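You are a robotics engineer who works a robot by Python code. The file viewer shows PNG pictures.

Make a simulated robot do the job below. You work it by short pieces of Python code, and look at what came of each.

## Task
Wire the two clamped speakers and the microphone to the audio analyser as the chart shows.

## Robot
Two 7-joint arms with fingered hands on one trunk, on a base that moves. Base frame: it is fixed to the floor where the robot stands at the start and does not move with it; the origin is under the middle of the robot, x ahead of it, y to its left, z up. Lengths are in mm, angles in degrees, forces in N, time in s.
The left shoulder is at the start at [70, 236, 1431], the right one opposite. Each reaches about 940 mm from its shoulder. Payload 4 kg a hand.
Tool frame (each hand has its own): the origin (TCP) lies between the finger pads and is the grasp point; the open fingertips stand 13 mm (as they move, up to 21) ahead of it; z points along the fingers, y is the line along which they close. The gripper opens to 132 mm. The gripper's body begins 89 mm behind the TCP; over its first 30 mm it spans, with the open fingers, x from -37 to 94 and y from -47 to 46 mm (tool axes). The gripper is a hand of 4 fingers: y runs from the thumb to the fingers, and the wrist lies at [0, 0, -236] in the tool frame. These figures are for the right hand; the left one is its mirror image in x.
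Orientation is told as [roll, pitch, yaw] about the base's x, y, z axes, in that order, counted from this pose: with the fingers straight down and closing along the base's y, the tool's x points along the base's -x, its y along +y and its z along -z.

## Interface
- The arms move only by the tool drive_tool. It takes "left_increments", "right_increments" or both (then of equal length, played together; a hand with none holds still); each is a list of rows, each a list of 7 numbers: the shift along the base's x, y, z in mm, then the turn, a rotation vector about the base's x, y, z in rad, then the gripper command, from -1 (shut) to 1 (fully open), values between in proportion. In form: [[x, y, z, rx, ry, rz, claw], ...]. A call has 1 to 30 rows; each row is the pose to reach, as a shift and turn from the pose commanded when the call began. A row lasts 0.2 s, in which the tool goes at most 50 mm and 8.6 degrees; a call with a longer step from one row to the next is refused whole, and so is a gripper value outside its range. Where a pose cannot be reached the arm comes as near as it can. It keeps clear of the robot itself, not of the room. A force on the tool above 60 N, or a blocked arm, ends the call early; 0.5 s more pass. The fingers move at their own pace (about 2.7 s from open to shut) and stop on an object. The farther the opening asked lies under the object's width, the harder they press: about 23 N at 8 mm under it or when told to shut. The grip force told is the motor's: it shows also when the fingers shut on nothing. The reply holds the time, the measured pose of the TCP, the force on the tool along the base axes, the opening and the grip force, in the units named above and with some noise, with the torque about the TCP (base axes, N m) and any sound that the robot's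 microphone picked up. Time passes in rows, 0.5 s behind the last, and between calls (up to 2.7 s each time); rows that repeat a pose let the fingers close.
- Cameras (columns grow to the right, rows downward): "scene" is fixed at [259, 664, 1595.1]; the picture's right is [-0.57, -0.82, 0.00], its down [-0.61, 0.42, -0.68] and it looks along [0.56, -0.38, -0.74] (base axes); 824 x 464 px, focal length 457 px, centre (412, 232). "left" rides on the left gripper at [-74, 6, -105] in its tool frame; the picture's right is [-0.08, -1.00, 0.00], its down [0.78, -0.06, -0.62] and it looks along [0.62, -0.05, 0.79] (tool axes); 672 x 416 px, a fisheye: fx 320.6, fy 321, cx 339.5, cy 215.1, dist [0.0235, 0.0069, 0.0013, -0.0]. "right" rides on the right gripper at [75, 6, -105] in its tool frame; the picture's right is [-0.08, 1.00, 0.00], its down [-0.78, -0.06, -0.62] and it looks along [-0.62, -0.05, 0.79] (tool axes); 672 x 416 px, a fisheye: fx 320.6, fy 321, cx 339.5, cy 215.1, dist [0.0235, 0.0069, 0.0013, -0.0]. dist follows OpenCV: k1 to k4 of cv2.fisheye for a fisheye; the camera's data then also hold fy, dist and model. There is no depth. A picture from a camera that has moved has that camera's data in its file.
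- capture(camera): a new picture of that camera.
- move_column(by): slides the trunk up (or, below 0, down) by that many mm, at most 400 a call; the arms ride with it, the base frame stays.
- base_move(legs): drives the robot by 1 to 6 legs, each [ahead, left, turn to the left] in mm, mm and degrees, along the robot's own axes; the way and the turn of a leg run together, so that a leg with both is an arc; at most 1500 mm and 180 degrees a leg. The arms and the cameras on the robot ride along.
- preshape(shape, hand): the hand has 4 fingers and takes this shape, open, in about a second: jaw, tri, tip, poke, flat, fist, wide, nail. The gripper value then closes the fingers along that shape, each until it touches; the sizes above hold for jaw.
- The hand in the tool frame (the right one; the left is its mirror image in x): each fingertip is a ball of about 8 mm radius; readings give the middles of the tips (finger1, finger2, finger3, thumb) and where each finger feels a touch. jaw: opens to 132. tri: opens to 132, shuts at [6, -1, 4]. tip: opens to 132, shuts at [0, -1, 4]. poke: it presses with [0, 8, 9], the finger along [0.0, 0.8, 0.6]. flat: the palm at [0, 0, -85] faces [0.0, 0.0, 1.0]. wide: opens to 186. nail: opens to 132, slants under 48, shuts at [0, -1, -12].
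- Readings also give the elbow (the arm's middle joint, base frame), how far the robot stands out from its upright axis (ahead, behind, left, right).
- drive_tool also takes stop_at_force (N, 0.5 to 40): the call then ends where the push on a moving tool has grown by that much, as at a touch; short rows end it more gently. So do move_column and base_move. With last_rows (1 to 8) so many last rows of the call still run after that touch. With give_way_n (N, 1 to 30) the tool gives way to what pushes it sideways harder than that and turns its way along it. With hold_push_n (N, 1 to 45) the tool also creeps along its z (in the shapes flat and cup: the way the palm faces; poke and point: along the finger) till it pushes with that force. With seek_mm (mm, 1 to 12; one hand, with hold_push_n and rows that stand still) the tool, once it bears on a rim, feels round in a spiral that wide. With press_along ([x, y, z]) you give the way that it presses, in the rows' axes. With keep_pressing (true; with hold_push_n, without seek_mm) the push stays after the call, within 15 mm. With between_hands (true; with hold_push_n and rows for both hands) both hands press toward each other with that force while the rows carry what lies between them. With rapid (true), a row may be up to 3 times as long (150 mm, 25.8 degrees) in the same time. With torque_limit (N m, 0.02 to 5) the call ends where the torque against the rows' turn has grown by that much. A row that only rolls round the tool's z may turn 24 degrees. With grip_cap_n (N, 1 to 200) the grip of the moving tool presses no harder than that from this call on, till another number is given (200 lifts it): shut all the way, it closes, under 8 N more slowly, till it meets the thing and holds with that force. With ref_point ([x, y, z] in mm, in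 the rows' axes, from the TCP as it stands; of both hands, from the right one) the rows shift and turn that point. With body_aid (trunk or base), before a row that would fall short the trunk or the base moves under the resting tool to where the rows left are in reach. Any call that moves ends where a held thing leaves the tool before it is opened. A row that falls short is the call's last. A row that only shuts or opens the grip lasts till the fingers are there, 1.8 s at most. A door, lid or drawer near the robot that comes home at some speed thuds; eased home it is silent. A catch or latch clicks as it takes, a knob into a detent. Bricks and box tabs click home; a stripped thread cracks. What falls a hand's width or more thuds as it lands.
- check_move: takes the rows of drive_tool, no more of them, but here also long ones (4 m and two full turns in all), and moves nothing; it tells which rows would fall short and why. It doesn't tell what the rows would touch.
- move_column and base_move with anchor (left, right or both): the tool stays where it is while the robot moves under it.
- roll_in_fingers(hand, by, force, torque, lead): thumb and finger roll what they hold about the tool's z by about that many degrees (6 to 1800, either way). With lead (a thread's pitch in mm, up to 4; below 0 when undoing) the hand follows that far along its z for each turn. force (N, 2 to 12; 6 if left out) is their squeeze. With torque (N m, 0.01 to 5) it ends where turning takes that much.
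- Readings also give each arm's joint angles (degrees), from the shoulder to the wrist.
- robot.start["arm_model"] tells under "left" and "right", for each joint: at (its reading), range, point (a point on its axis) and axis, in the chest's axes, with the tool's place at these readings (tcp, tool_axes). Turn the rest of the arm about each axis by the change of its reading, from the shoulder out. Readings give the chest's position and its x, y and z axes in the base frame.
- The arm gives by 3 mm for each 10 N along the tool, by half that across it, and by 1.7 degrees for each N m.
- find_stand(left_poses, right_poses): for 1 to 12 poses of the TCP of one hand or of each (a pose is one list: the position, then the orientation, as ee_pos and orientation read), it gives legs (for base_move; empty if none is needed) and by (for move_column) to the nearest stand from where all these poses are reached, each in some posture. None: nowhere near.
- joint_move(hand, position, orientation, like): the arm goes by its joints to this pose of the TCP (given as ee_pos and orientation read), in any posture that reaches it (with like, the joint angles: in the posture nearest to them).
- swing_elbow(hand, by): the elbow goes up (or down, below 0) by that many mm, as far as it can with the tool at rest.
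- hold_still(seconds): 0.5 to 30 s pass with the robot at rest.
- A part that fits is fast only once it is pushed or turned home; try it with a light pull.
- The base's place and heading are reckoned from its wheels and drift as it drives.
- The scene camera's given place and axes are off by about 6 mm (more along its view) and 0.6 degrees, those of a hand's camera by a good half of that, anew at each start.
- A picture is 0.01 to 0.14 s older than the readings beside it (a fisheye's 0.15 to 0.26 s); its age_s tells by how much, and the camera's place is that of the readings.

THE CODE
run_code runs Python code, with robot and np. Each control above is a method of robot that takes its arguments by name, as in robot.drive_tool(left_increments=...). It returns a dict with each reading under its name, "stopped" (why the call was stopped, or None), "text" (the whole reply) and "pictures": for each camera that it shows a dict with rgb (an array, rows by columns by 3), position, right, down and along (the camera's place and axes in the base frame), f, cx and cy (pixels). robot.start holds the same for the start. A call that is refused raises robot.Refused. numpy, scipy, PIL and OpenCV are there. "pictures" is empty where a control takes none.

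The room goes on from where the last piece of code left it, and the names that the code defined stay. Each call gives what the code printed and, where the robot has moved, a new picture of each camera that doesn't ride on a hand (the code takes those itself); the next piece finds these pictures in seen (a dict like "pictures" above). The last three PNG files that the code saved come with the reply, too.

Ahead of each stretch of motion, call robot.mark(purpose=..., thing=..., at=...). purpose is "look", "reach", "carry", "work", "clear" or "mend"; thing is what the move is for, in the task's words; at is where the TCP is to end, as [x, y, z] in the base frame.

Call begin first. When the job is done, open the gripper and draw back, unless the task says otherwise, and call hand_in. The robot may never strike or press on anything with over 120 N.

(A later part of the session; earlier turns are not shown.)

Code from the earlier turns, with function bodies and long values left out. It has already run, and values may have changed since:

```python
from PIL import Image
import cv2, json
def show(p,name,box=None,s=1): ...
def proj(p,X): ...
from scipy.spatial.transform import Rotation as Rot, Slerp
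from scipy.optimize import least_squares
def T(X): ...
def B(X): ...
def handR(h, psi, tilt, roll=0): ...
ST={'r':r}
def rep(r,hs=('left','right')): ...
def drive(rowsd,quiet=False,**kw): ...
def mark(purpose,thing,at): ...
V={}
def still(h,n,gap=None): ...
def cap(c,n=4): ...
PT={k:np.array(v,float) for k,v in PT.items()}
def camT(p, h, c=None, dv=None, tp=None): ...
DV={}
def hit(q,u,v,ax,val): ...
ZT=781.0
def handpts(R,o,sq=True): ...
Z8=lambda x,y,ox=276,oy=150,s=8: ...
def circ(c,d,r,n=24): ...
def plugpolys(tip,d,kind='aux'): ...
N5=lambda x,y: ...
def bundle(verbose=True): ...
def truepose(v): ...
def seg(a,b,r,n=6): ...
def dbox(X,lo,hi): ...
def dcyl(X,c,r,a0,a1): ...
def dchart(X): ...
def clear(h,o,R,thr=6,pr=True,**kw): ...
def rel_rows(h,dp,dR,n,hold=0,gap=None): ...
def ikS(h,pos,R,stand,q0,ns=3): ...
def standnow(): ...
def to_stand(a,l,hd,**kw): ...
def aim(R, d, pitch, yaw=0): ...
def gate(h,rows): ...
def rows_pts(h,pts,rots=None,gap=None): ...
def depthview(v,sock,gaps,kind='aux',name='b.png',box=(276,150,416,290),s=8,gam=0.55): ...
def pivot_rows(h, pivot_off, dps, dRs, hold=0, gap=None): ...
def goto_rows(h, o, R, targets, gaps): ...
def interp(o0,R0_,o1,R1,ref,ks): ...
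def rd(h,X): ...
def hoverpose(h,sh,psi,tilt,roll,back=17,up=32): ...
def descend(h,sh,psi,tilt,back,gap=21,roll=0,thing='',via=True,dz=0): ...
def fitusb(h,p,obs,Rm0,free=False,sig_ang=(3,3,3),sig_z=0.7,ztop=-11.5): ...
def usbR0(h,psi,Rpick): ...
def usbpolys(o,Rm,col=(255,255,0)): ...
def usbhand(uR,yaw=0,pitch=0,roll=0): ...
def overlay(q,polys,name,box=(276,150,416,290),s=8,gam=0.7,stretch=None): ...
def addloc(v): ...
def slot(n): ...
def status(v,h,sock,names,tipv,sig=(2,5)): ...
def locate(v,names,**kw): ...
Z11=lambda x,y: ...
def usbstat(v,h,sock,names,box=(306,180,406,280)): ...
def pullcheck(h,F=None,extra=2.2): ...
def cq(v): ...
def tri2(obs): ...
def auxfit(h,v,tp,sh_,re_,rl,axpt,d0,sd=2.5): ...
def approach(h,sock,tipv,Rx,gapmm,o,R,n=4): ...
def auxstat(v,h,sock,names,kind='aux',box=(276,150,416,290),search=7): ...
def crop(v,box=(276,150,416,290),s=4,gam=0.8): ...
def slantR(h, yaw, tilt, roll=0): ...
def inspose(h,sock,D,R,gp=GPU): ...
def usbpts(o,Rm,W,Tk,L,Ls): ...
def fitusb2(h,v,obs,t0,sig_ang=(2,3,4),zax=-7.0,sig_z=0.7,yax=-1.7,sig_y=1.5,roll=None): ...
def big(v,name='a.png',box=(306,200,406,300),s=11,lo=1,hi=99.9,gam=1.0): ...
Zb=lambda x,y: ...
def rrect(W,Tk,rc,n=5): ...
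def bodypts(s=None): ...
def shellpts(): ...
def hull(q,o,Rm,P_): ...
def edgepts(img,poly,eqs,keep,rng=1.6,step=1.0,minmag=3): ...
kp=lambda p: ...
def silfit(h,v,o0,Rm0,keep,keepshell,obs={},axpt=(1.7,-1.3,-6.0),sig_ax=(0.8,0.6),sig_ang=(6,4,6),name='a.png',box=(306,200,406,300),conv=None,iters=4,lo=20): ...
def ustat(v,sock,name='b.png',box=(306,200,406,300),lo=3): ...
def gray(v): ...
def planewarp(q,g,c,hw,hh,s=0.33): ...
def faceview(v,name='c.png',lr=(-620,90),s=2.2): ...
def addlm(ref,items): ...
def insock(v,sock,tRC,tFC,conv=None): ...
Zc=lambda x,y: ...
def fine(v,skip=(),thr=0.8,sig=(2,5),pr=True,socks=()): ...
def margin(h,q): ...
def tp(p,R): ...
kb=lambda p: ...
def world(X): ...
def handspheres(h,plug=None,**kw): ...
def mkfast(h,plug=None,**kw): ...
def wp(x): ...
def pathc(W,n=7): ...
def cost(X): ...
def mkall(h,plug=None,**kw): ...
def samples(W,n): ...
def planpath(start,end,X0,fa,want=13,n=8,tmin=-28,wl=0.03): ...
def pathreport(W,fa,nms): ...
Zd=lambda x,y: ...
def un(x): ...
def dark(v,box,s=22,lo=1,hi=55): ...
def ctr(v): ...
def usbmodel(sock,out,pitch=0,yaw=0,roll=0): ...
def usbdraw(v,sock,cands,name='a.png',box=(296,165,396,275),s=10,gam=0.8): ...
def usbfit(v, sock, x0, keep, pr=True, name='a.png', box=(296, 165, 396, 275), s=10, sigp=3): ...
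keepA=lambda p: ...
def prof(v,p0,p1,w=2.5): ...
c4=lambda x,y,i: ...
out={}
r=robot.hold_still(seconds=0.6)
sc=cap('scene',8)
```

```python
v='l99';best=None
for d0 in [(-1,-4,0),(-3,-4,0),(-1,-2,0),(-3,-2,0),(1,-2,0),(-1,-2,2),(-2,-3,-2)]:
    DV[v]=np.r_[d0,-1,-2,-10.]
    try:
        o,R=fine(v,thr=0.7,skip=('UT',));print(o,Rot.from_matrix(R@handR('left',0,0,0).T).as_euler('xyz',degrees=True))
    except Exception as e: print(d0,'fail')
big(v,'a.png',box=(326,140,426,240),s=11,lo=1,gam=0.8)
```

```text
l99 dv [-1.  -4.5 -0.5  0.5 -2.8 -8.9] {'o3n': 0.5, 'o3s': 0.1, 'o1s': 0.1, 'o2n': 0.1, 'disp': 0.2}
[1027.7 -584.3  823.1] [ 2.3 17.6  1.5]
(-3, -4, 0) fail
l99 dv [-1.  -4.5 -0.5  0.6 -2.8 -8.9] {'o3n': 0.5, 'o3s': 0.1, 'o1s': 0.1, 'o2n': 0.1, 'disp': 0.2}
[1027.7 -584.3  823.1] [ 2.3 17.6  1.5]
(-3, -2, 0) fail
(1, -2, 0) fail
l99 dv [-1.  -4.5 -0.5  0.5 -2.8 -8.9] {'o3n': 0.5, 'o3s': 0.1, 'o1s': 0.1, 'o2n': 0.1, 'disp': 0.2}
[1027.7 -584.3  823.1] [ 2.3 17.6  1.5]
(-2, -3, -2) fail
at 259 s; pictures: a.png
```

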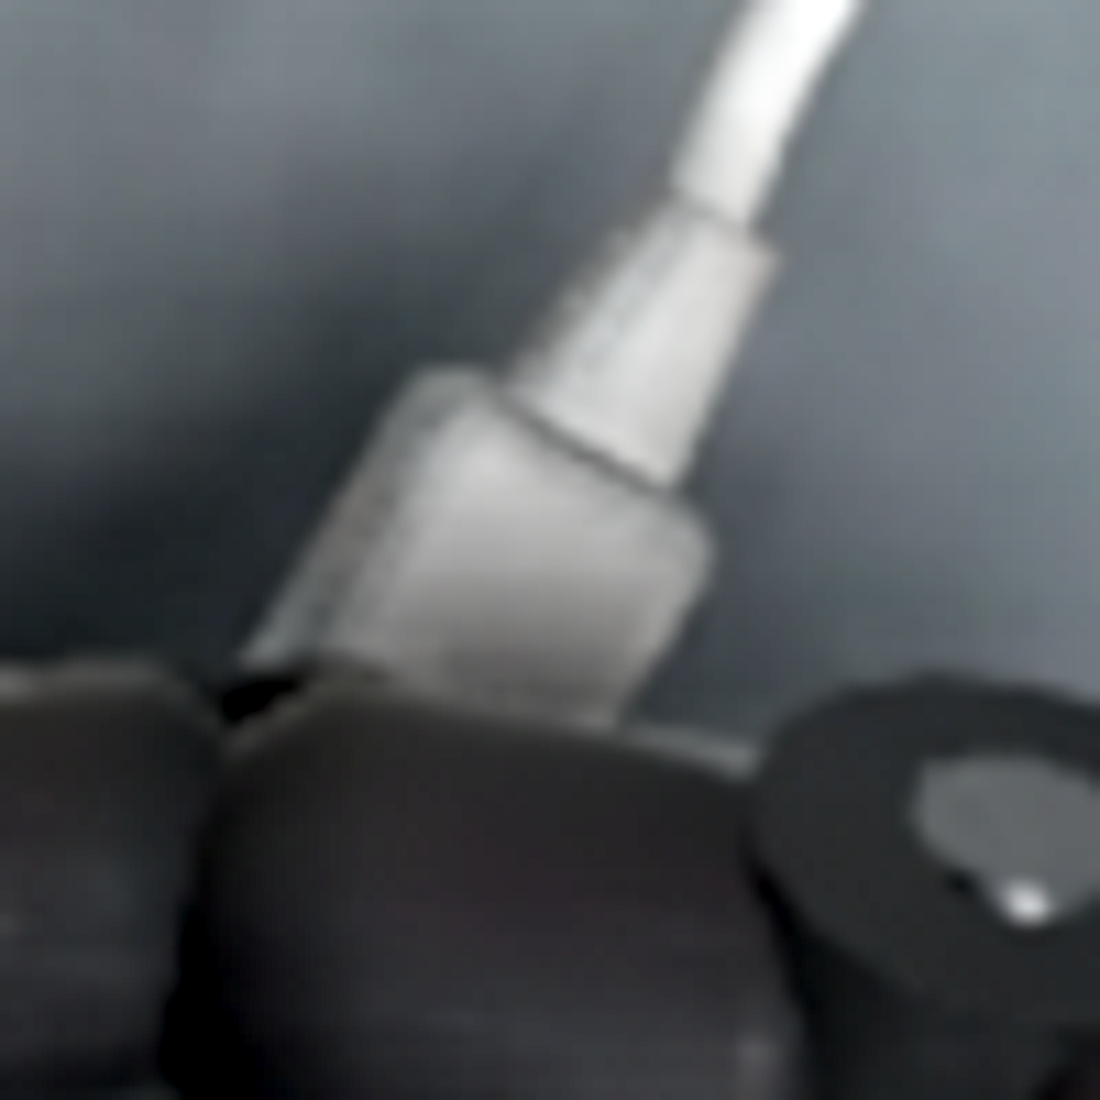

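```python
q=camT(V['l99'],'left',dv=DV['l99'])
scT=dict(sc);scT['position']=T(sc['position'])
for k in ('right','down','along'): scT[k]=T(sc[k])
S11=lambda x,y:np.array([340+(x+.5)/11-.5,100+(y+.5)/11-.5])
for nm,X in [('footcorner',(1003,-581,783)),('out2 boot',PT['out2']-[35.5,0,0]),('out2',PT['out2']),('out3',PT['out3']),('blue c',(1043.9,-569.6,824)),('gusset',(975,-634,784))]:
    print(nm,(proj(scT,np.array(X,float))-[340,100]+.5)*11)
Z=lambda x,y:np.array([326+(x+.5)/11-.5,140+(y+.5)/11-.5])
for pit in (0,8,16,24):
    def f(x):
        o,Rm=usbmodel('blueusb',x[0],pit,x[1]);o=o+[0,x[2],0]
        return np.r_[proj(q,o-35.1*Rm[:,0])-Z(708,222),proj(q,o+Rm@[-25,0,3.0])-Z(585,445),x[2]/0.7]
    s=least_squares(f,[5,-25,0]);o,Rm=usbmodel('blueusb',s.x[0],pit,s.x[1]);o=o+[0,s.x[2],0]
    print(pit,s.x,s.fun,'scene boot end',(proj(scT,o-35.1*Rm[:,0])-[340,100]+.5)*11,'rear',(proj(scT,o-25*Rm[:,0])-[340,100]+.5)*11)
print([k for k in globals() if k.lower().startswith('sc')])
```

```text
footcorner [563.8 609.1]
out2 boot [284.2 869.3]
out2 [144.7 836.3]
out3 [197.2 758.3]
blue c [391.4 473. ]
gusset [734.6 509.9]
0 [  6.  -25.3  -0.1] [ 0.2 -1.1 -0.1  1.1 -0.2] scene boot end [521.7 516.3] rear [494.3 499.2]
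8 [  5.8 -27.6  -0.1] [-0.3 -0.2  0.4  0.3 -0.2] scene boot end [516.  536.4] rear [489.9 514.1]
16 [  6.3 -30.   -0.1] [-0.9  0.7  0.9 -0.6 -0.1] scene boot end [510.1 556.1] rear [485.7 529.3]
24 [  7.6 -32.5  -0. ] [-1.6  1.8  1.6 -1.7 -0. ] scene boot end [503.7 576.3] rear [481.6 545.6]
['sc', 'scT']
at 259 s; pictures: none, as the robot has not moved
```

```python
h='left';GP2=np.array([0,-1.2,-10.5])
o_,Rm_=usbmodel('blueusb',5.8,7,-27.5);P0=o_-19*Rm_[:,0];print(P0)
for tilt in (-18,-21,-24):
  for psi in (-10,):
    R1=handR(h,psi,tilt,-2.3);o1=P0-R1@GP2;print('grip',tilt,psi,o1);clear(h,o1,R1,thr=12,gap=24,sq=0);clear(h,o1+[0,0,19],R1,thr=12,gap=24,sq=0);clear(h,o1,R1,thr=12,gap=11,sq=1)
  for D in (27,19.5):
    R2=handR(h,0,tilt,-2.3);o2=PT['blueusb']-[D,0,0]-R2@GP2;print('  straight',D,o2);clear(h,o2,R2,thr=12,gap=11,sq=1)
```

```text
[1022.1 -571.2  819.9]
grip -18 -10 [1018.6 -572.2  810. ]
   clear: [(2.6, 'thumb', 'blue'), (8.7, 'cam', 'chart')]
   clear: [(-0.4, 'cam', 'chart'), (5.6, 'thumb', 'blue')]
   clear: [(0.3, 'thumb', 'blue'), (3.5, 'spCdist', 'gusset'), (8.7, 'cam', 'chart')]
  straight 27 [1013.7 -584.2  813. ]
   clear: [(4.5, 'cam', 'chart'), (8.4, 'thumb', 'blue')]
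  straight 19.5 [1021.2 -584.2  813. ]
   clear: [(1.5, 'thumb', 'blue'), (10.2, 'finger', 'blue'), (10.7, 'cam', 'chart')]
grip -21 -10 [1018.1 -572.1  810.2]
   clear: [(2.2, 'thumb', 'blue')]
   clear: [(4.5, 'cam', 'chart'), (5.3, 'thumb', 'blue')]
   clear: [(-0.5, 'thumb', 'blue'), (3.2, 'spCdist', 'gusset'), (11.8, 'spNdist', 'table')]
  straight 27 [1013.2 -584.2  813.2]
   clear: [(7.1, 'thumb', 'blue'), (9.0, 'cam', 'chart')]
  straight 19.5 [1020.7 -584.2  813.2]
   clear: [(0.4, 'thumb', 'blue'), (10.0, 'finger', 'blue')]
grip -24 -10 [1017.6 -572.   810.4]
   clear: [(1.7, 'thumb', 'blue')]
   clear: [(4.9, 'thumb', 'blue'), (10.3, 'cam', 'chart')]
   clear: [(-1.2, 'thumb', 'blue'), (3.0, 'spCdist', 'gusset'), (11.0, 'spNdist', 'table')]
  straight 27 [1012.6 -584.2  813.4]
   clear: [(5.9, 'thumb', 'blue')]
  straight 19.5 [1020.1 -584.2  813.4]
   clear: [(-0.8, 'thumb', 'blue'), (9.8, 'finger', 'blue')]
at 259 s; pictures: none, as the robot has not moved
```

```python
h='left'
o,R=truepose('l99');print('model clearance at contact');clear(h,o,R,thr=3,gap=0)
oc=o+[1.8,-0.4,-0.6]   # where the commanded pose lies (arm is pressed back by the touch)
P0=o_-20*Rm_[:,0]
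R1=handR(h,-8,-21.5,-5);o1=P0-R1@GP2;clear(h,o1,R1,thr=12,gap=11,sq=1);clear(h,o1,R1,thr=12,gap=24,sq=0)
oh=o1+[0,0,17.5]
sl=Slerp([0,1],Rot.from_matrix([R,R1]))
tg=[(o+[-2,0,2.5],R),(o+[-5.5,2,5.5],sl(0.25).as_matrix()),(o+[-8.5,6.5,6],sl(0.6).as_matrix()),(oh+[0,-1.5,0.7],sl(0.9).as_matrix()),(oh,R1),(oh,R1),(oh,R1),(oh,R1)]
gaps=[0,0,24,24,24,24,24,24]
for (p,Rx),g in zip(tg[:5],gaps): print(np.round(p,1),clear(h,p,Rx,thr=8,gap=g,sq=1 if g==0 else 0,pr=False))
rows=goto_rows(h,oc,R,tg,gaps);gate(h,rows)
mark('mend','white USB plug hanging in BLUE USB',rd(h,oh))
r=drive({h:rows});print(r['left_touch'],r['left_fingertips'])
V['l100']=cap(h,12);DV['l100']=np.array([-1.3,-4.2,0,0,-2.8,-9.]);o,R=fine('l100',thr=0.7,skip=('UT',));print(o,oh,Rot.from_matrix(R@handR('left',0,0,0).T).as_euler('xyz',degrees=True))
Image.fromarray(crop('l100',(286,150,426,300),7,0.7)).save('a.png')
```

```text
model clearance at contact
   clear: [(-2.0, 'thumb', 'blue')]
   clear: [(1.6, 'thumb', 'blue'), (5.1, 'spCdist', 'gusset')]
   clear: [(4.5, 'thumb', 'blue')]
[1024.7 -582.8  824.1] [(0.2, 'thumb', 'blue'), (6.1, 'finger', 'blue')]
[1021.2 -580.8  827.1] [(2.7, 'thumb', 'blue'), (5.7, 'cam', 'chart')]
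[1018.2 -576.3  827.6] [(4.4, 'cam', 'chart'), (7.0, 'thumb', 'blue')]
[1017.1 -573.7  828.3] [(4.5, 'cam', 'chart'), (7.1, 'thumb', 'blue')]
[1017.1 -572.2  827.6] [(5.0, 'cam', 'chart'), (6.7, 'thumb', 'blue')]
STOPPED stopped in row 2 (left hand): the held thing left the tool; the commanded pose is now the measured one
left t 259.8 pos [1031.4 -581.6  822.7] F [-3.   0.6 -0.1] M [-1. -5.  8.] gap 0.1 grip 23.3 q [  79.   17. -116.   47.  -68.   27.   74.] elb [ 968. -377. 1255.]
  | left_touch: [-, -, -, [8.8, -32.2, -27.2]]
  | left joints allow a turn about the tool's z of: [270.0, -110.0]
  | stopped in row 2 (left hand): the held thing left the tool; the commanded pose is now the measured one
[None, None, None, [8.8, -32.2, -27.2]] [[-22.5, 78.1, 4.2], [0.7, 4.2, -11.9], [23.1, 77.8, 3.1], [0.0, -7.9, -13.4]]
l100 dv [-1.  -3.2  1.4 -6.1 -3.4 -8.7] {'o3n': 0.4, 'o3s': 0.1, 'o1s': 0.2, 'o2n': 0.1, 'disp': 0.1}
[1027.7 -584.5  824.9] [1017.1 -572.2  827.6] [ 2.3 17.4  1.6]
at 260 s; pictures: scene, a.png
```

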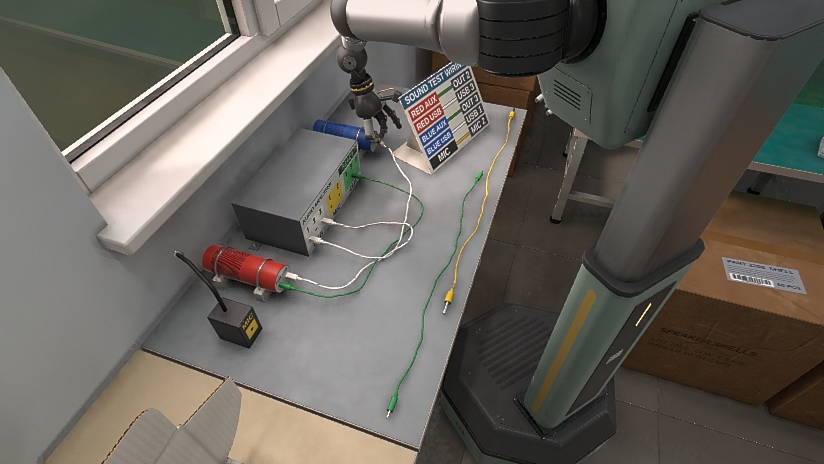

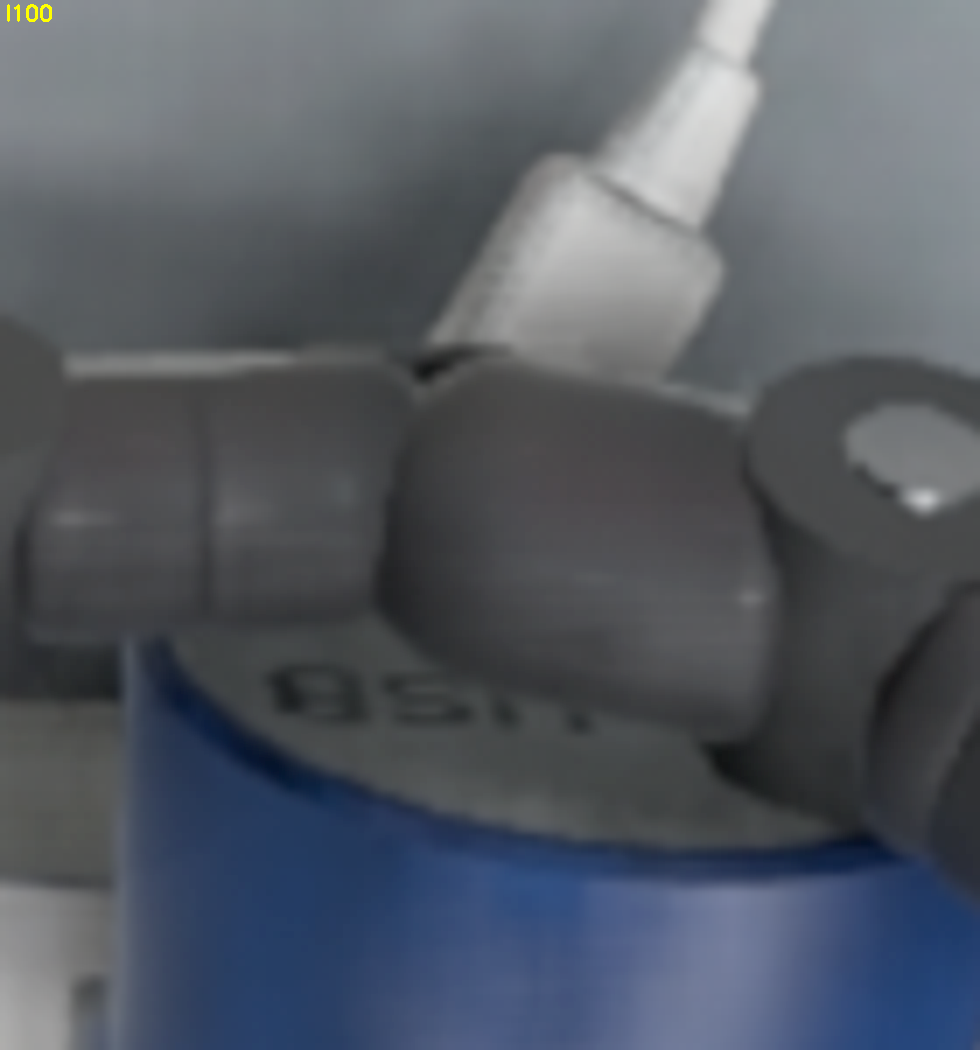

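```python
h='left'
o,R=truepose('l99');oc=o+[0.8,0,0.3]
rows=goto_rows(h,oc,R,tg,gaps);gate(h,rows)
r=drive({h:rows});print(r['left_touch'],r['left_fingertips'])
V['l101']=cap(h,12);DV['l101']=np.array([-1.3,-4.2,0,0,-2.8,-9.]);o,R=fine('l101',thr=0.7,skip=('UT',));print(o,oh,Rot.from_matrix(R@handR('left',0,0,0).T).as_euler('xyz',degrees=True))
Image.fromarray(crop('l101',(286,150,426,300),7,0.7)).save('a.png')
```

```text
left t 261.9 pos [1020.5 -569.8  828.2] F [ 0.5  0.3 -0.1] M [ 1. -2. -1.] gap 23.1 grip 0.0 q [  79.   23. -115.   54.  -65.   30.   65.] elb [ 987. -346. 1261.]
  | left joints allow a turn about the tool's z of: [260.0, -120.0]
Traceback (most recent call last):
  File "code179", line 5, in <module>
    r=drive({h:rows});print(r['left_touch'],r['left_fingertips'])
                            ~^^^^^^^^^^^^^^
KeyError: 'left_touch'
at 262 s; pictures: scene
```

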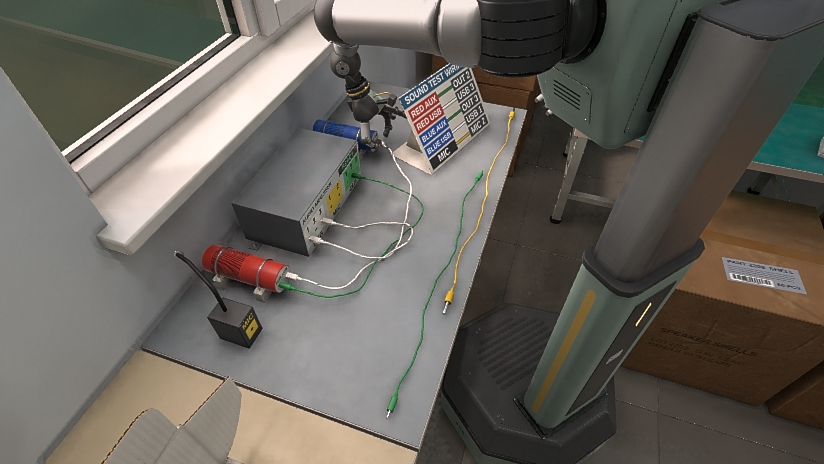

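```python
print(ST['r']['left_fingertips'])
def fine2(v,d0s=[(-1.3,-4.2,0),(-2.5,-4,0),(0,-4,0),(-1.3,-2,0),(-1.3,-4,2),(-1.3,-4,-2),(-1.3,-6,0)],rot=(0,-2.5,-8.5),**kw):
    for d0 in d0s:
        DV[v]=np.r_[d0,rot].astype(float)
        try:
            o,R=fine(v,thr=0.7,**kw);print(v,'true',o,Rot.from_matrix(R@handR('left',0,0,0).T).as_euler('xyz',degrees=True));return o,R
        except ValueError: pass
V['l101']=cap(h,12);o,R=fine2('l101',skip=('UT',))
Image.fromarray(crop('l101',(286,140,426,290),7,0.7)).save('a.png')
sc=cap('scene',8);show(sc,'b.png',(340,100,430,190),11)
```

```text
[[-23.1, 102.4, -11.5], [-0.4, 18.7, -11.0], [22.7, 101.7, -12.5], [0.9, -22.6, -13.0]]
l101 dv [-1.4 -3.5 -1.5  1.6 -2.8 -7.7] {'btxtA': 0.1, 'btxtU': 0.1, 'bauxs': 0.5, 'o3n': 0.6, 'o3s': 0.5, 'o1s': 0.0, 'disp': 0.1}
l101 true [1017.2 -573.7  827.8] [-5.1 21.3 -9.6]
at 262 s; pictures: a.png, b.png
```

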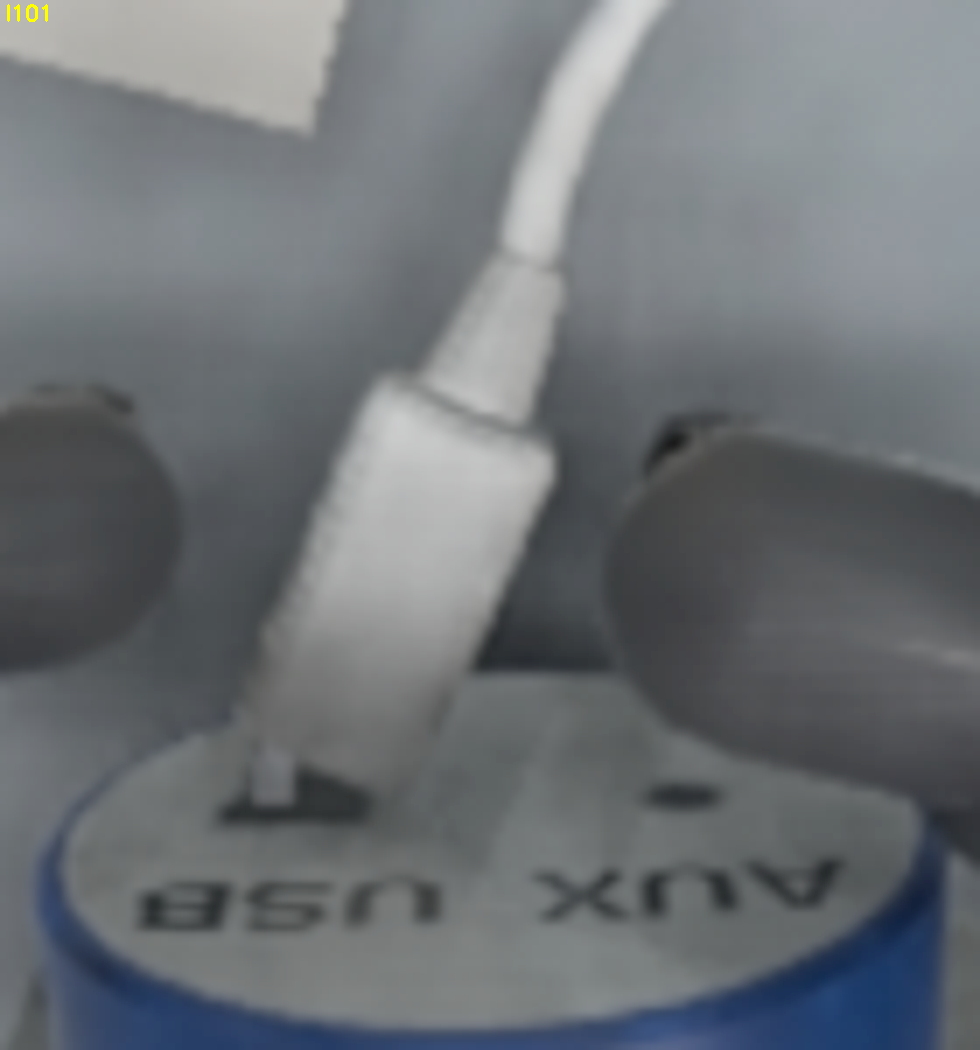

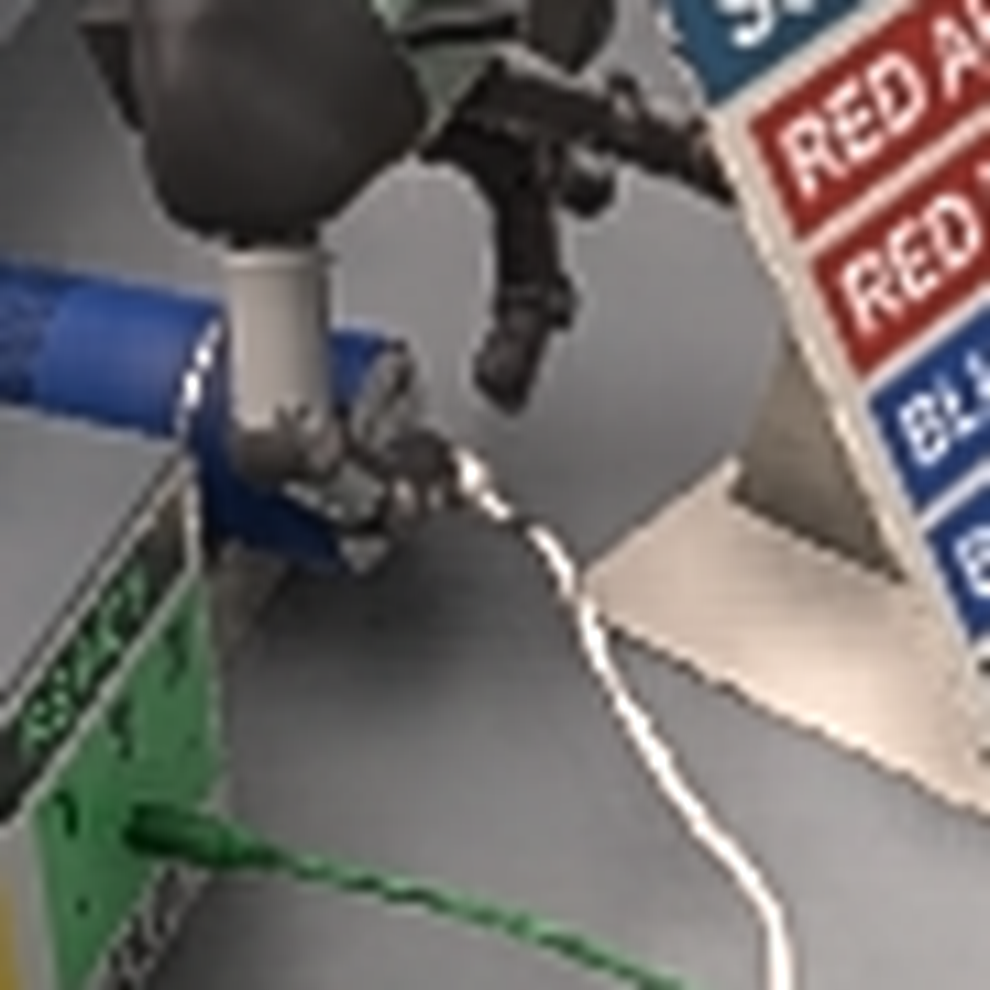

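```python
q1=camT(V['l99'],'left',dv=DV['l99']) if 'l99' in DV else None;q2=camT(V['l101'],'left',dv=DV['l101'])
Z7=lambda x,y:np.array([286+(x+.5)/7-.5,140+(y+.5)/7-.5])
def un(x):
    o,Rm=usbmodel('blueusb',x[0],x[1],x[2]);return o+[0,x[3],x[4]],Rm
def f(x):
    o,Rm=un(x)
    return np.r_[(proj(q1,o-35.1*Rm[:,0])-Z(708,222))/0.6,(proj(q1,o+Rm@[-25,0,3.0])-Z(585,445))/0.6,(proj(q2,o-35.1*Rm[:,0])-Z7(529,260))/0.6,(proj(q2,o+Rm@[-25,0,3.0])-Z7(474,414))/0.6,(proj(q2,o+Rm@[0,0,3.35])-Z7(322,771))/0.8,x[3]/0.8,x[4]/0.6,(x[1]-7)/4]
s=least_squares(f,[5.8,7,-27,0,0]);print(s.x,s.fun);o_,Rm_=un(s.x)
box=(286,140,426,290);im=crop('l101',box,7,0.7)
for P_ in (bodypts(),shellpts()):
    p,_=hull(q2,o_,Rm_,P_);cv2.polylines(im,[np.round((p-box[:2]+0.5)*7-0.5).astype(np.int32)],True,(255,255,0),1,cv2.LINE_AA)
Image.fromarray(im).save('a.png')
P0=o_-20*Rm_[:,0];o,R=truepose('l101');print('P0',P0,'in tool',R.T@(P0-o))
GP2=np.array([0,-1.6,-11.]);o1=P0-R@GP2;print(o1,o1-o);clear(h,o1,R,thr=12,gap=11,sq=1);clear(h,o1,R,thr=12,gap=24,sq=0)
```

```text
[  5.1   3.3 -25.6   0.2   0.6] [-1.1  0.7 -0.8  3.7  1.3 -2.2 -0.2 -1.8  0.3 -1.4  0.3  0.9 -0.9]
P0 [1021.3 -571.5  822. ] in tool [ 5.5 -3.2  3.8]
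[1017.  -573.4  812. ] [ -0.2   0.3 -15.8]
   clear: [(1.7, 'thumb', 'blue'), (6.1, 'spCdist', 'gusset')]
   clear: [(4.3, 'thumb', 'blue')]
at 262 s; pictures: a.png
```

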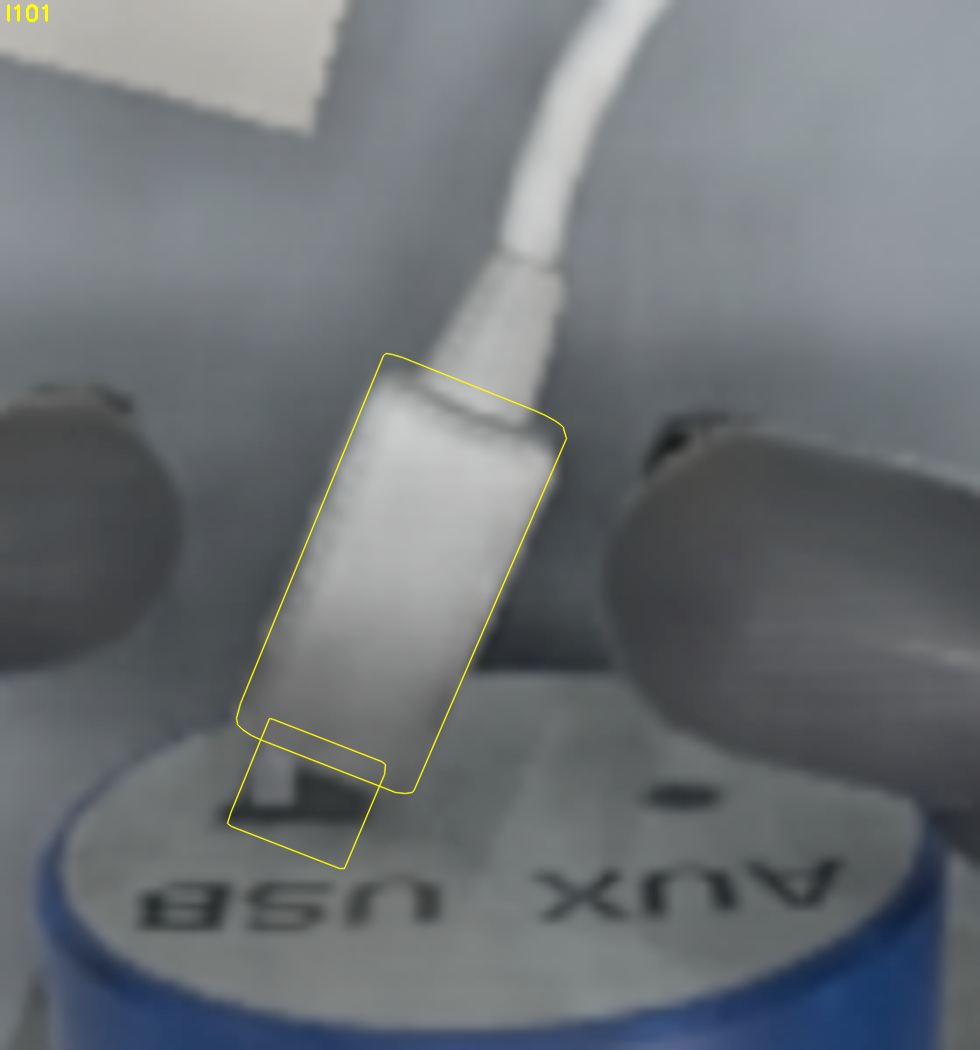

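```python
for pit in (3,7,11,15,20):
    def f(x):
        o,Rm=usbmodel('blueusb',x[0],pit,x[1]);o=o+[0,x[2],0]
        return np.r_[(proj(q2,o-35.1*Rm[:,0])-Z7(529,260)),(proj(q2,o+Rm@[-24.6,0,3.3])-Z7(474,414)),(proj(q2,o+Rm@[0,0,3.35])-Z7(322,771)),x[2]/0.8]
    s=least_squares(f,[5,-25,0]);o,Rm=usbmodel('blueusb',s.x[0],pit,s.x[1]);o=o+[0,s.x[2],0]
    print(pit,s.x,s.fun,'P0',o-20*Rm[:,0],'scene',(proj(scT,o-35.1*Rm[:,0])-[340,100]+.5)*11+[-4,-11],(proj(scT,o-22*Rm[:,0])-[340,100]+.5)*11+[-4,-11])
q=camT(V['l83'],'left',dv=np.array([0.2,-3.7,-0.7,0,0,-5]))
print('rear line in l83',np.linalg.norm((hit(q,*c4(163,250,0),2,ZT+7.0)-hit(q,*out['l83'][0],2,ZT+7.0))[:2]))
show(sc,'b.png',(368,128,398,158),30)
```

```text
3 [  4.6 -25.6   0.3] [ 0.5 -0.4 -0.7  0.8  0.  -0.5  0.4] P0 [1021.7 -571.6  821.6] scene [512.9 510.8] [477.5 486.3]
7 [  4.3 -25.9   0.3] [ 0.3 -0.  -0.6  0.4  0.  -0.5  0.4] P0 [1022.2 -571.7  820. ] scene [511.1 519. ] [476.1 491.5]
11 [  4.1 -26.2   0.3] [ 0.1  0.5 -0.5  0.1  0.1 -0.7  0.4] P0 [1022.7 -571.8  818.3] scene [509.2 526.8] [474.7 496.6]
15 [  4.  -26.5   0.3] [-0.1  1.1 -0.4 -0.1  0.3 -1.1  0.4] P0 [1023.2 -571.9  816.7] scene [507.1 534.4] [473.2 501.6]
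20 [  4.  -26.9   0.3] [-0.6  2.1 -0.3 -0.3  0.6 -1.7  0.4] P0 [1023.8 -572.   814.7] scene [504.3 543.5] [471.4 507.7]
rear line in l83 25.622959626733913
at 262 s; pictures: b.png
```

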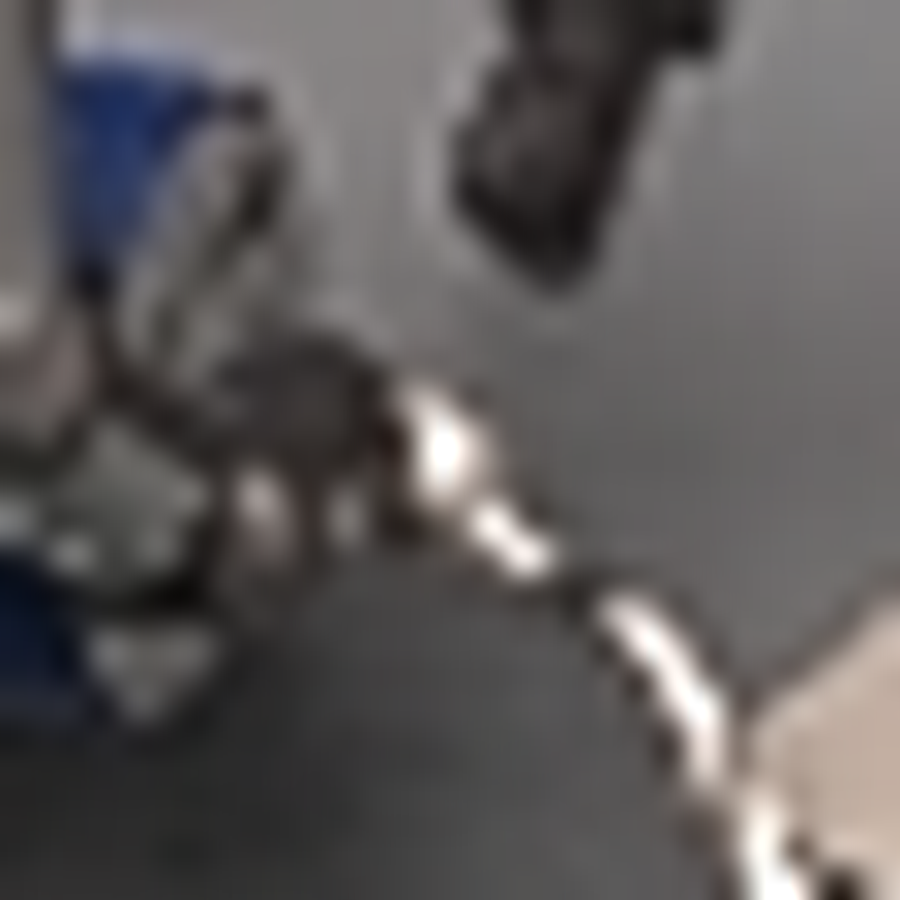

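```python
h='left';o,R=truepose('l101')
P0=np.array([1021.8,-571.6,820.4]);o1=P0-R@GP2;d=o1-o;print(d)
rows=rows_pts(h,[d*k for k in (0.2,0.5,0.78,0.94,1,1)],gap=24);gate(h,rows)
mark('mend','white USB plug hanging in BLUE USB',rd(h,o1))
r=drive({h:rows},stop_at_force=2.5)
if not r.get('stopped'):
    r=drive({h:still(h,5,gap=0)},grip_cap_n=5);print(r.get('left_touch'),r['left_fingertips'],T(r['left_mean force']))
V['l102']=cap(h,12);o,R=fine2('l102',skip=('UT',))
Image.fromarray(crop('l102',(286,140,426,290),7,0.7)).save('a.png')
```

```text
[  0.3   0.2 -17.5]
left t 263.2 pos [1021.5 -569.   810.3] F [0.4 0.1 0.1] M [-1. -3. -1.] gap 23.1 grip 0.0 q [  77.   21. -116.   50.  -64.   31.   64.] elb [ 978. -352. 1246.]
  | left joints allow a turn about the tool's z of: [260.0, -130.0]
left t 265.3 pos [1021.4 -569.3  810.6] F [-0.5 -1.1 -0.5] M [ 5.  1. -5.] gap 10.1 grip 4.7 q [  77.   21. -116.   50.  -64.   31.   64.] elb [ 978. -352. 1246.]
  | left_touch: [-, [0.7, 6.6, -12.2], -, [-2.2, -9.3, -11.7]]
  | left joints allow a turn about the tool's z of: [260.0, -130.0]
[None, [0.7, 6.6, -12.2], None, [-2.2, -9.3, -11.7]] [[-22.5, 82.8, 1.0], [0.8, 11.7, -10.7], [23.2, 86.7, -0.3], [0.1, -15.2, -13.4]] [-0.3 -0.4 -0.1]
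l102 dv [-1.9 -4.7  1.2  1.5  0.6 -8.4] {'btxtA': 0.1, 'btxtU': 0.0, 'bauxs': 0.1, 'o3s': 0.0}
l102 true [1018.4 -573.3  810.2] [-5.1 21.6 -9.6]
at 265 s; pictures: scene, a.png
```

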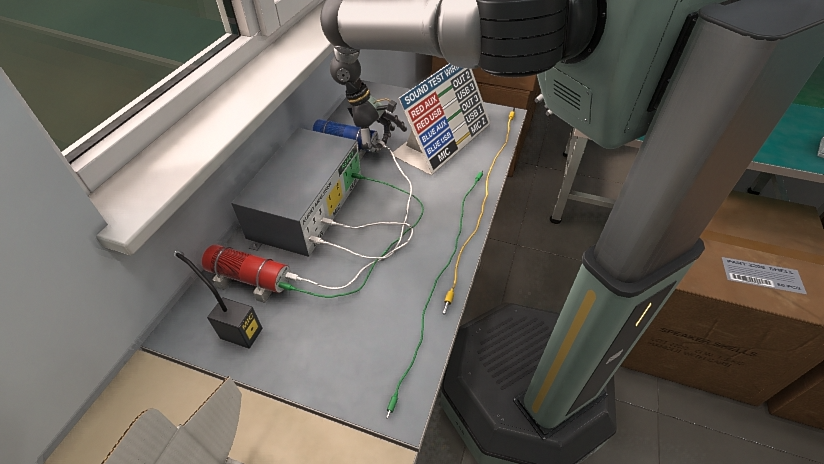

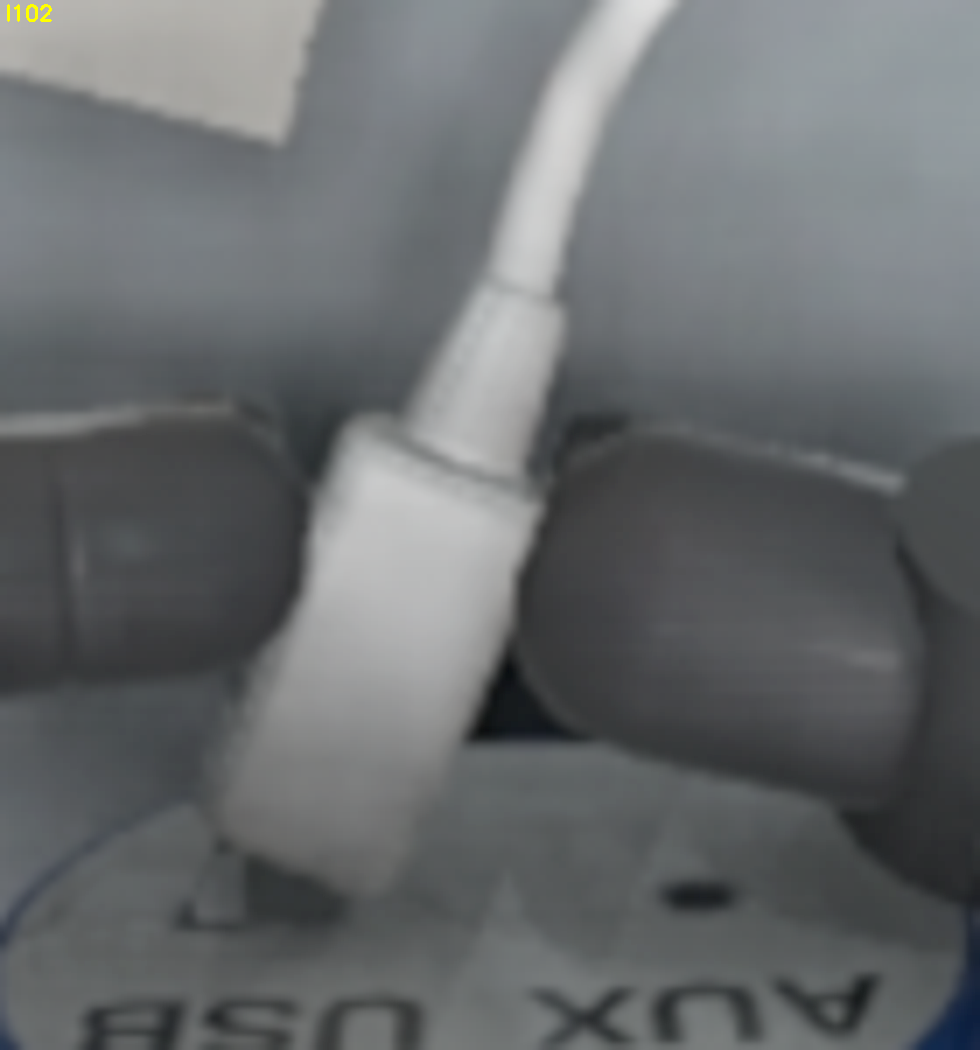

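```python
h='left';o,R=truepose('l102');GP3=np.array([-0.7,-1.4,-12.])
piv=PT['blueusb']+[0.8,0,0];P=o+R@GP3;v=P-piv;rad=np.linalg.norm(v);print(P,rad,np.degrees(np.arctan2(v[1],-v[0])),np.degrees(np.arcsin(v[2]/rad)))
R2=Rot.from_euler('z',9.6,degrees=True).as_matrix()@R;R2=Rot.from_euler('y',-0.8,degrees=True).as_matrix()@R2
sl=Slerp([0,1],Rot.from_matrix([R,R2]));tg=[]
for k in (0.1,0.28,0.5,0.72,0.9,1,1,1,1):
    u=(1-k)*v/rad+k*np.array([-1.,0,0]);u/=np.linalg.norm(u);Rk=sl(k).as_matrix();tg.append((piv+u*(rad-0.4*k)-Rk@GP3,Rk))
for p,Rk in tg[:6]: print(np.round(p,1),clear(h,p,Rk,thr=9,gap=10,pr=False))
rows=goto_rows(h,o,R,tg,[0]*len(tg));gate(h,rows)
mark('mend','white USB plug into BLUE USB',rd(h,tg[-1][0]))
r=drive({h:rows},stop_at_force=5);print(r.get('left_touch'),T(r.get('left_mean force',r['left_force'])))
V['l103']=cap(h,12);o,R=fine2('l103',skip=('UT',))
Image.fromarray(crop('l103',(286,140,426,290),7,0.7)).save('a.png')
```

```text
[1022.4 -571.5  821.4] 24.903581300203125 26.39769116414045 -3.4418891812264922
[1018.  -574.4  810.3] [(0.4, 'thumb', 'blue'), (8.8, 'spCdist', 'gusset')]
[1017.4 -576.5  810.6] [(1.3, 'thumb', 'blue')]
[1016.9 -579.1  810.9] [(2.5, 'thumb', 'blue')]
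[1016.6 -581.7  811.2] [(3.5, 'thumb', 'blue')]
[1016.6 -583.9  811.5] [(4.3, 'thumb', 'blue')]
[1016.7 -585.   811.6] [(4.7, 'thumb', 'blue')]
left t 267.3 pos [1019.7 -580.8  813.9] F [-1.2  1.5 -0.7] M [-0. -4.  2.] gap 9.3 grip 4.6 q [  76.   25. -110.   55.  -63.   25.   74.] elb [ 986. -336. 1244.]
  | left_touch: [-, [-0.7, 5.0, -12.3], -, [-0.6, -8.1, -12.3]]
  | left joints allow a turn about the tool's z of: [270.0, -110.0]
[None, [-0.7, 5.0, -12.3], None, [-0.6, -8.1, -12.3]] [-0.9  1.4 -0.1]
l103 dv [ -2.   -4.8  -0.2  -1.9   1.  -10.6] {'btxtA': 0.2, 'btxtU': 0.1, 'bauxs': 0.4, 'o3n': 0.3, 'o3s': 0.2, 'disp': 0.1}
l103 true [1015.6 -584.2  812.7] [-5.2 20.7 -0.3]
at 267 s; pictures: scene, a.png
```

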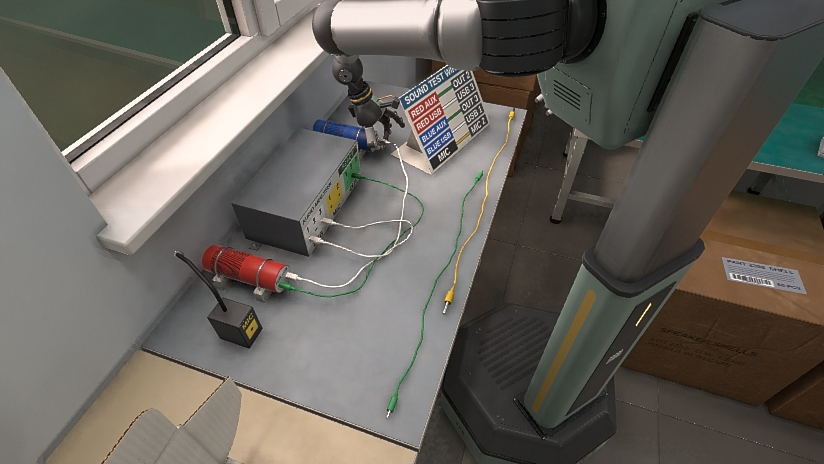

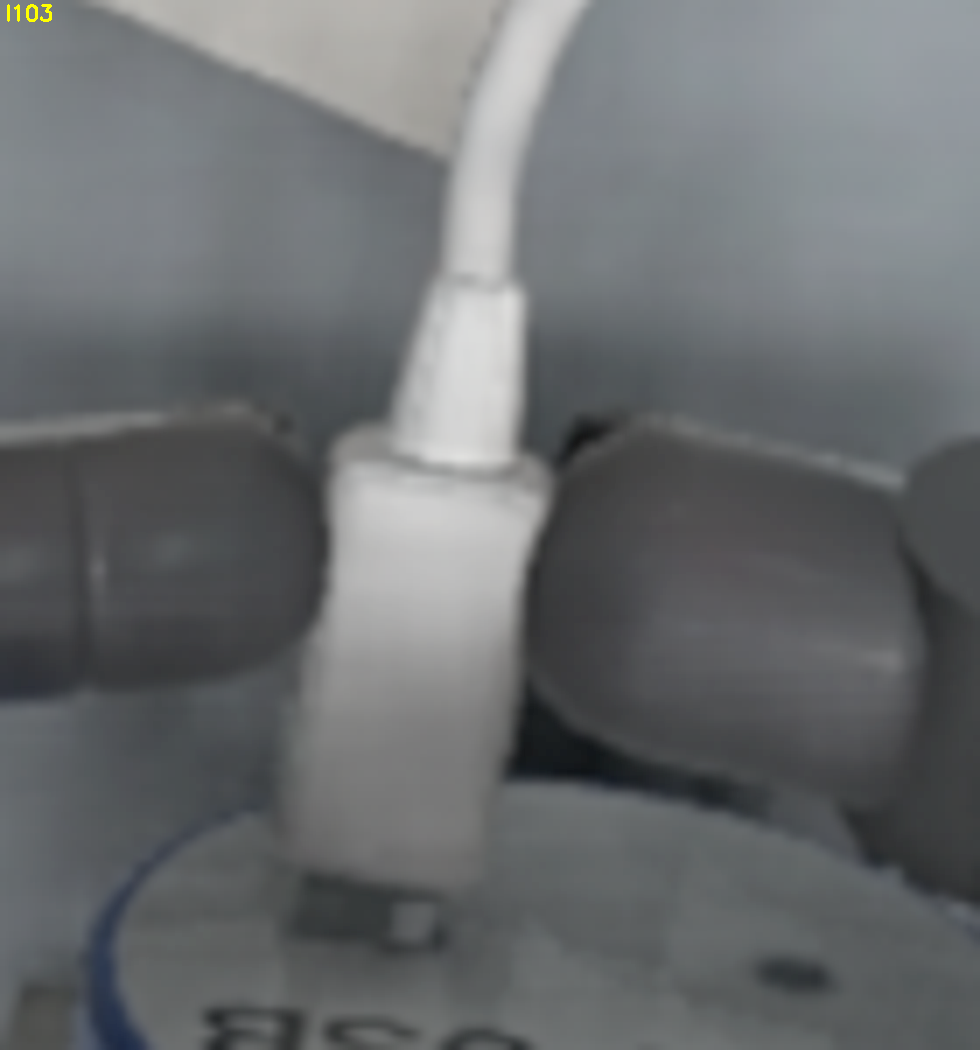

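```python
q=camT(V['l103'],'left',dv=DV['l103'])
for pit in (-4,0,4):
    def f(x):
        o,Rm=usbmodel('blueusb',x[0],pit,x[1]);o=o+[0,x[2],0]
        return np.r_[(proj(q,o-35.1*Rm[:,0])-Z7(478,282)),(proj(q,o+Rm@[-25.4,0,3.3])-Z7(446,478)),(proj(q,o+Rm@[0,0,3.35])-Z7(377,880)),x[2]/1.5]
    s=least_squares(f,[5,0,0]);o_,Rm_=usbmodel('blueusb',s.x[0],pit,s.x[1]);o,R=truepose('l103')
    print(pit,s.x,s.fun,'pinch in plug frame',Rm_.T@(o+R@[-0.65,-1.5,-12.3]-o_-[0,s.x[2],0]))
usbdraw('l103','blueusb',[(s.x[0],0,0,0)],box=(296,175,396,285))
```

```text
-4 [ 5.3 -3.1 -0.3] [-0.1  0.5  0.1 -0.6  0.   0.2 -0.2] pinch in plug frame [-19.4  -0.1  -0.4]
0 [ 4.6 -3.1 -0.3] [-0.1  0.6  0.2 -1.2 -0.1  0.7 -0.2] pinch in plug frame [-20.1  -0.2   1.4]
4 [ 4.1 -3.2 -0.3] [-0.1  0.8  0.3 -1.7 -0.1  1.  -0.2] pinch in plug frame [-20.4  -0.2   3.1]
at 267 s; pictures: a.png
```

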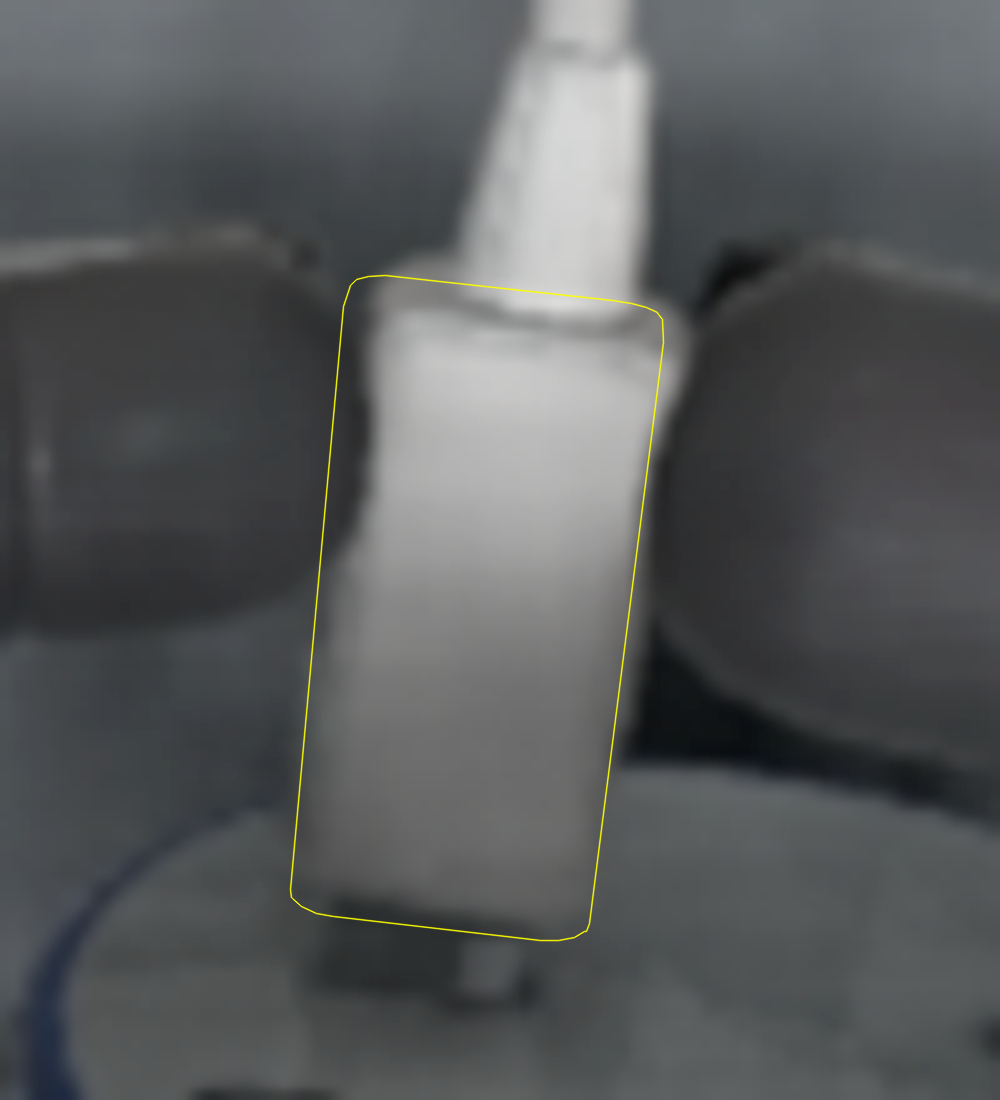

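```python
h='left'
mark('work','white USB plug into BLUE USB',rd(h,truepose('l103')[0]+[5,-0.8,-0.5]))
r=drive({h:rows_pts(h,[(0.2,-0.3,-0.1),(0.5,-0.6,-0.2),(0.8,-0.8,-0.3),(1.2,-0.8,-0.3),(1.6,-0.8,-0.3)],gap=0)},grip_cap_n=18);print(r.get('left_touch'))
if r['left_finger_force']>12 and r['left_finger_gap']>6 and not r.get('stopped'):
    r=drive({h:rows_pts(h,[(1.2*k,0,0.03*k) for k in range(1,11)]+[(12,0,0.3)]*2,gap=0)},stop_at_force=13.5);print(r.get('left_touch'))
V['l104']=cap(h,12);o,R=fine2('l104',skip=('UT',))
Image.fromarray(crop('l104',(286,140,426,290),7,0.7)).save('a.png')
```

```text
left t 268.5 pos [1018.8 -581.   811.5] F [-4.2  2.  -0.2] M [-4. -5.  5.] gap 6.7 grip 18.3 q [  76.   24. -110.   54.  -63.   25.   73.] elb [ 982. -338. 1243.]
  | left_touch: [-, [0.2, 3.9, -10.7], -, [0.5, -8.8, -11.8]]
  | left joints allow a turn about the tool's z of: [270.0, -120.0]
[None, [0.2, 3.9, -10.7], None, [0.5, -8.8, -11.8]]
left t 271.1 pos [1024.8 -582.4  812.8] F [-13.6   3.3   2.2] M [ -3. -15.   7.] gap 5.8 grip 18.3 q [  76.   23. -111.   50.  -63.   28.   71.] elb [ 980. -346. 1241.]
  | left_touch: [-, [0.2, 4.1, -10.7], -, [-0.5, -8.6, -10.7]]
  | left joints allow a turn about the tool's z of: [270.0, -120.0]
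  | heard: snap
[None, [0.2, 4.1, -10.7], None, [-0.5, -8.6, -10.7]]
l104 dv [-2.1 -4.5  0.3 -0.4 -0.1 -9.8] {'btxtA': 0.2, 'btxtU': 0.0, 'bauxs': 0.9, 'o3n': 0.2, 'o3s': 0.4}
l104 true [1022.1 -585.6  812.2] [-5.2 21.1 -0.5]
at 271 s; pictures: scene, a.png
```

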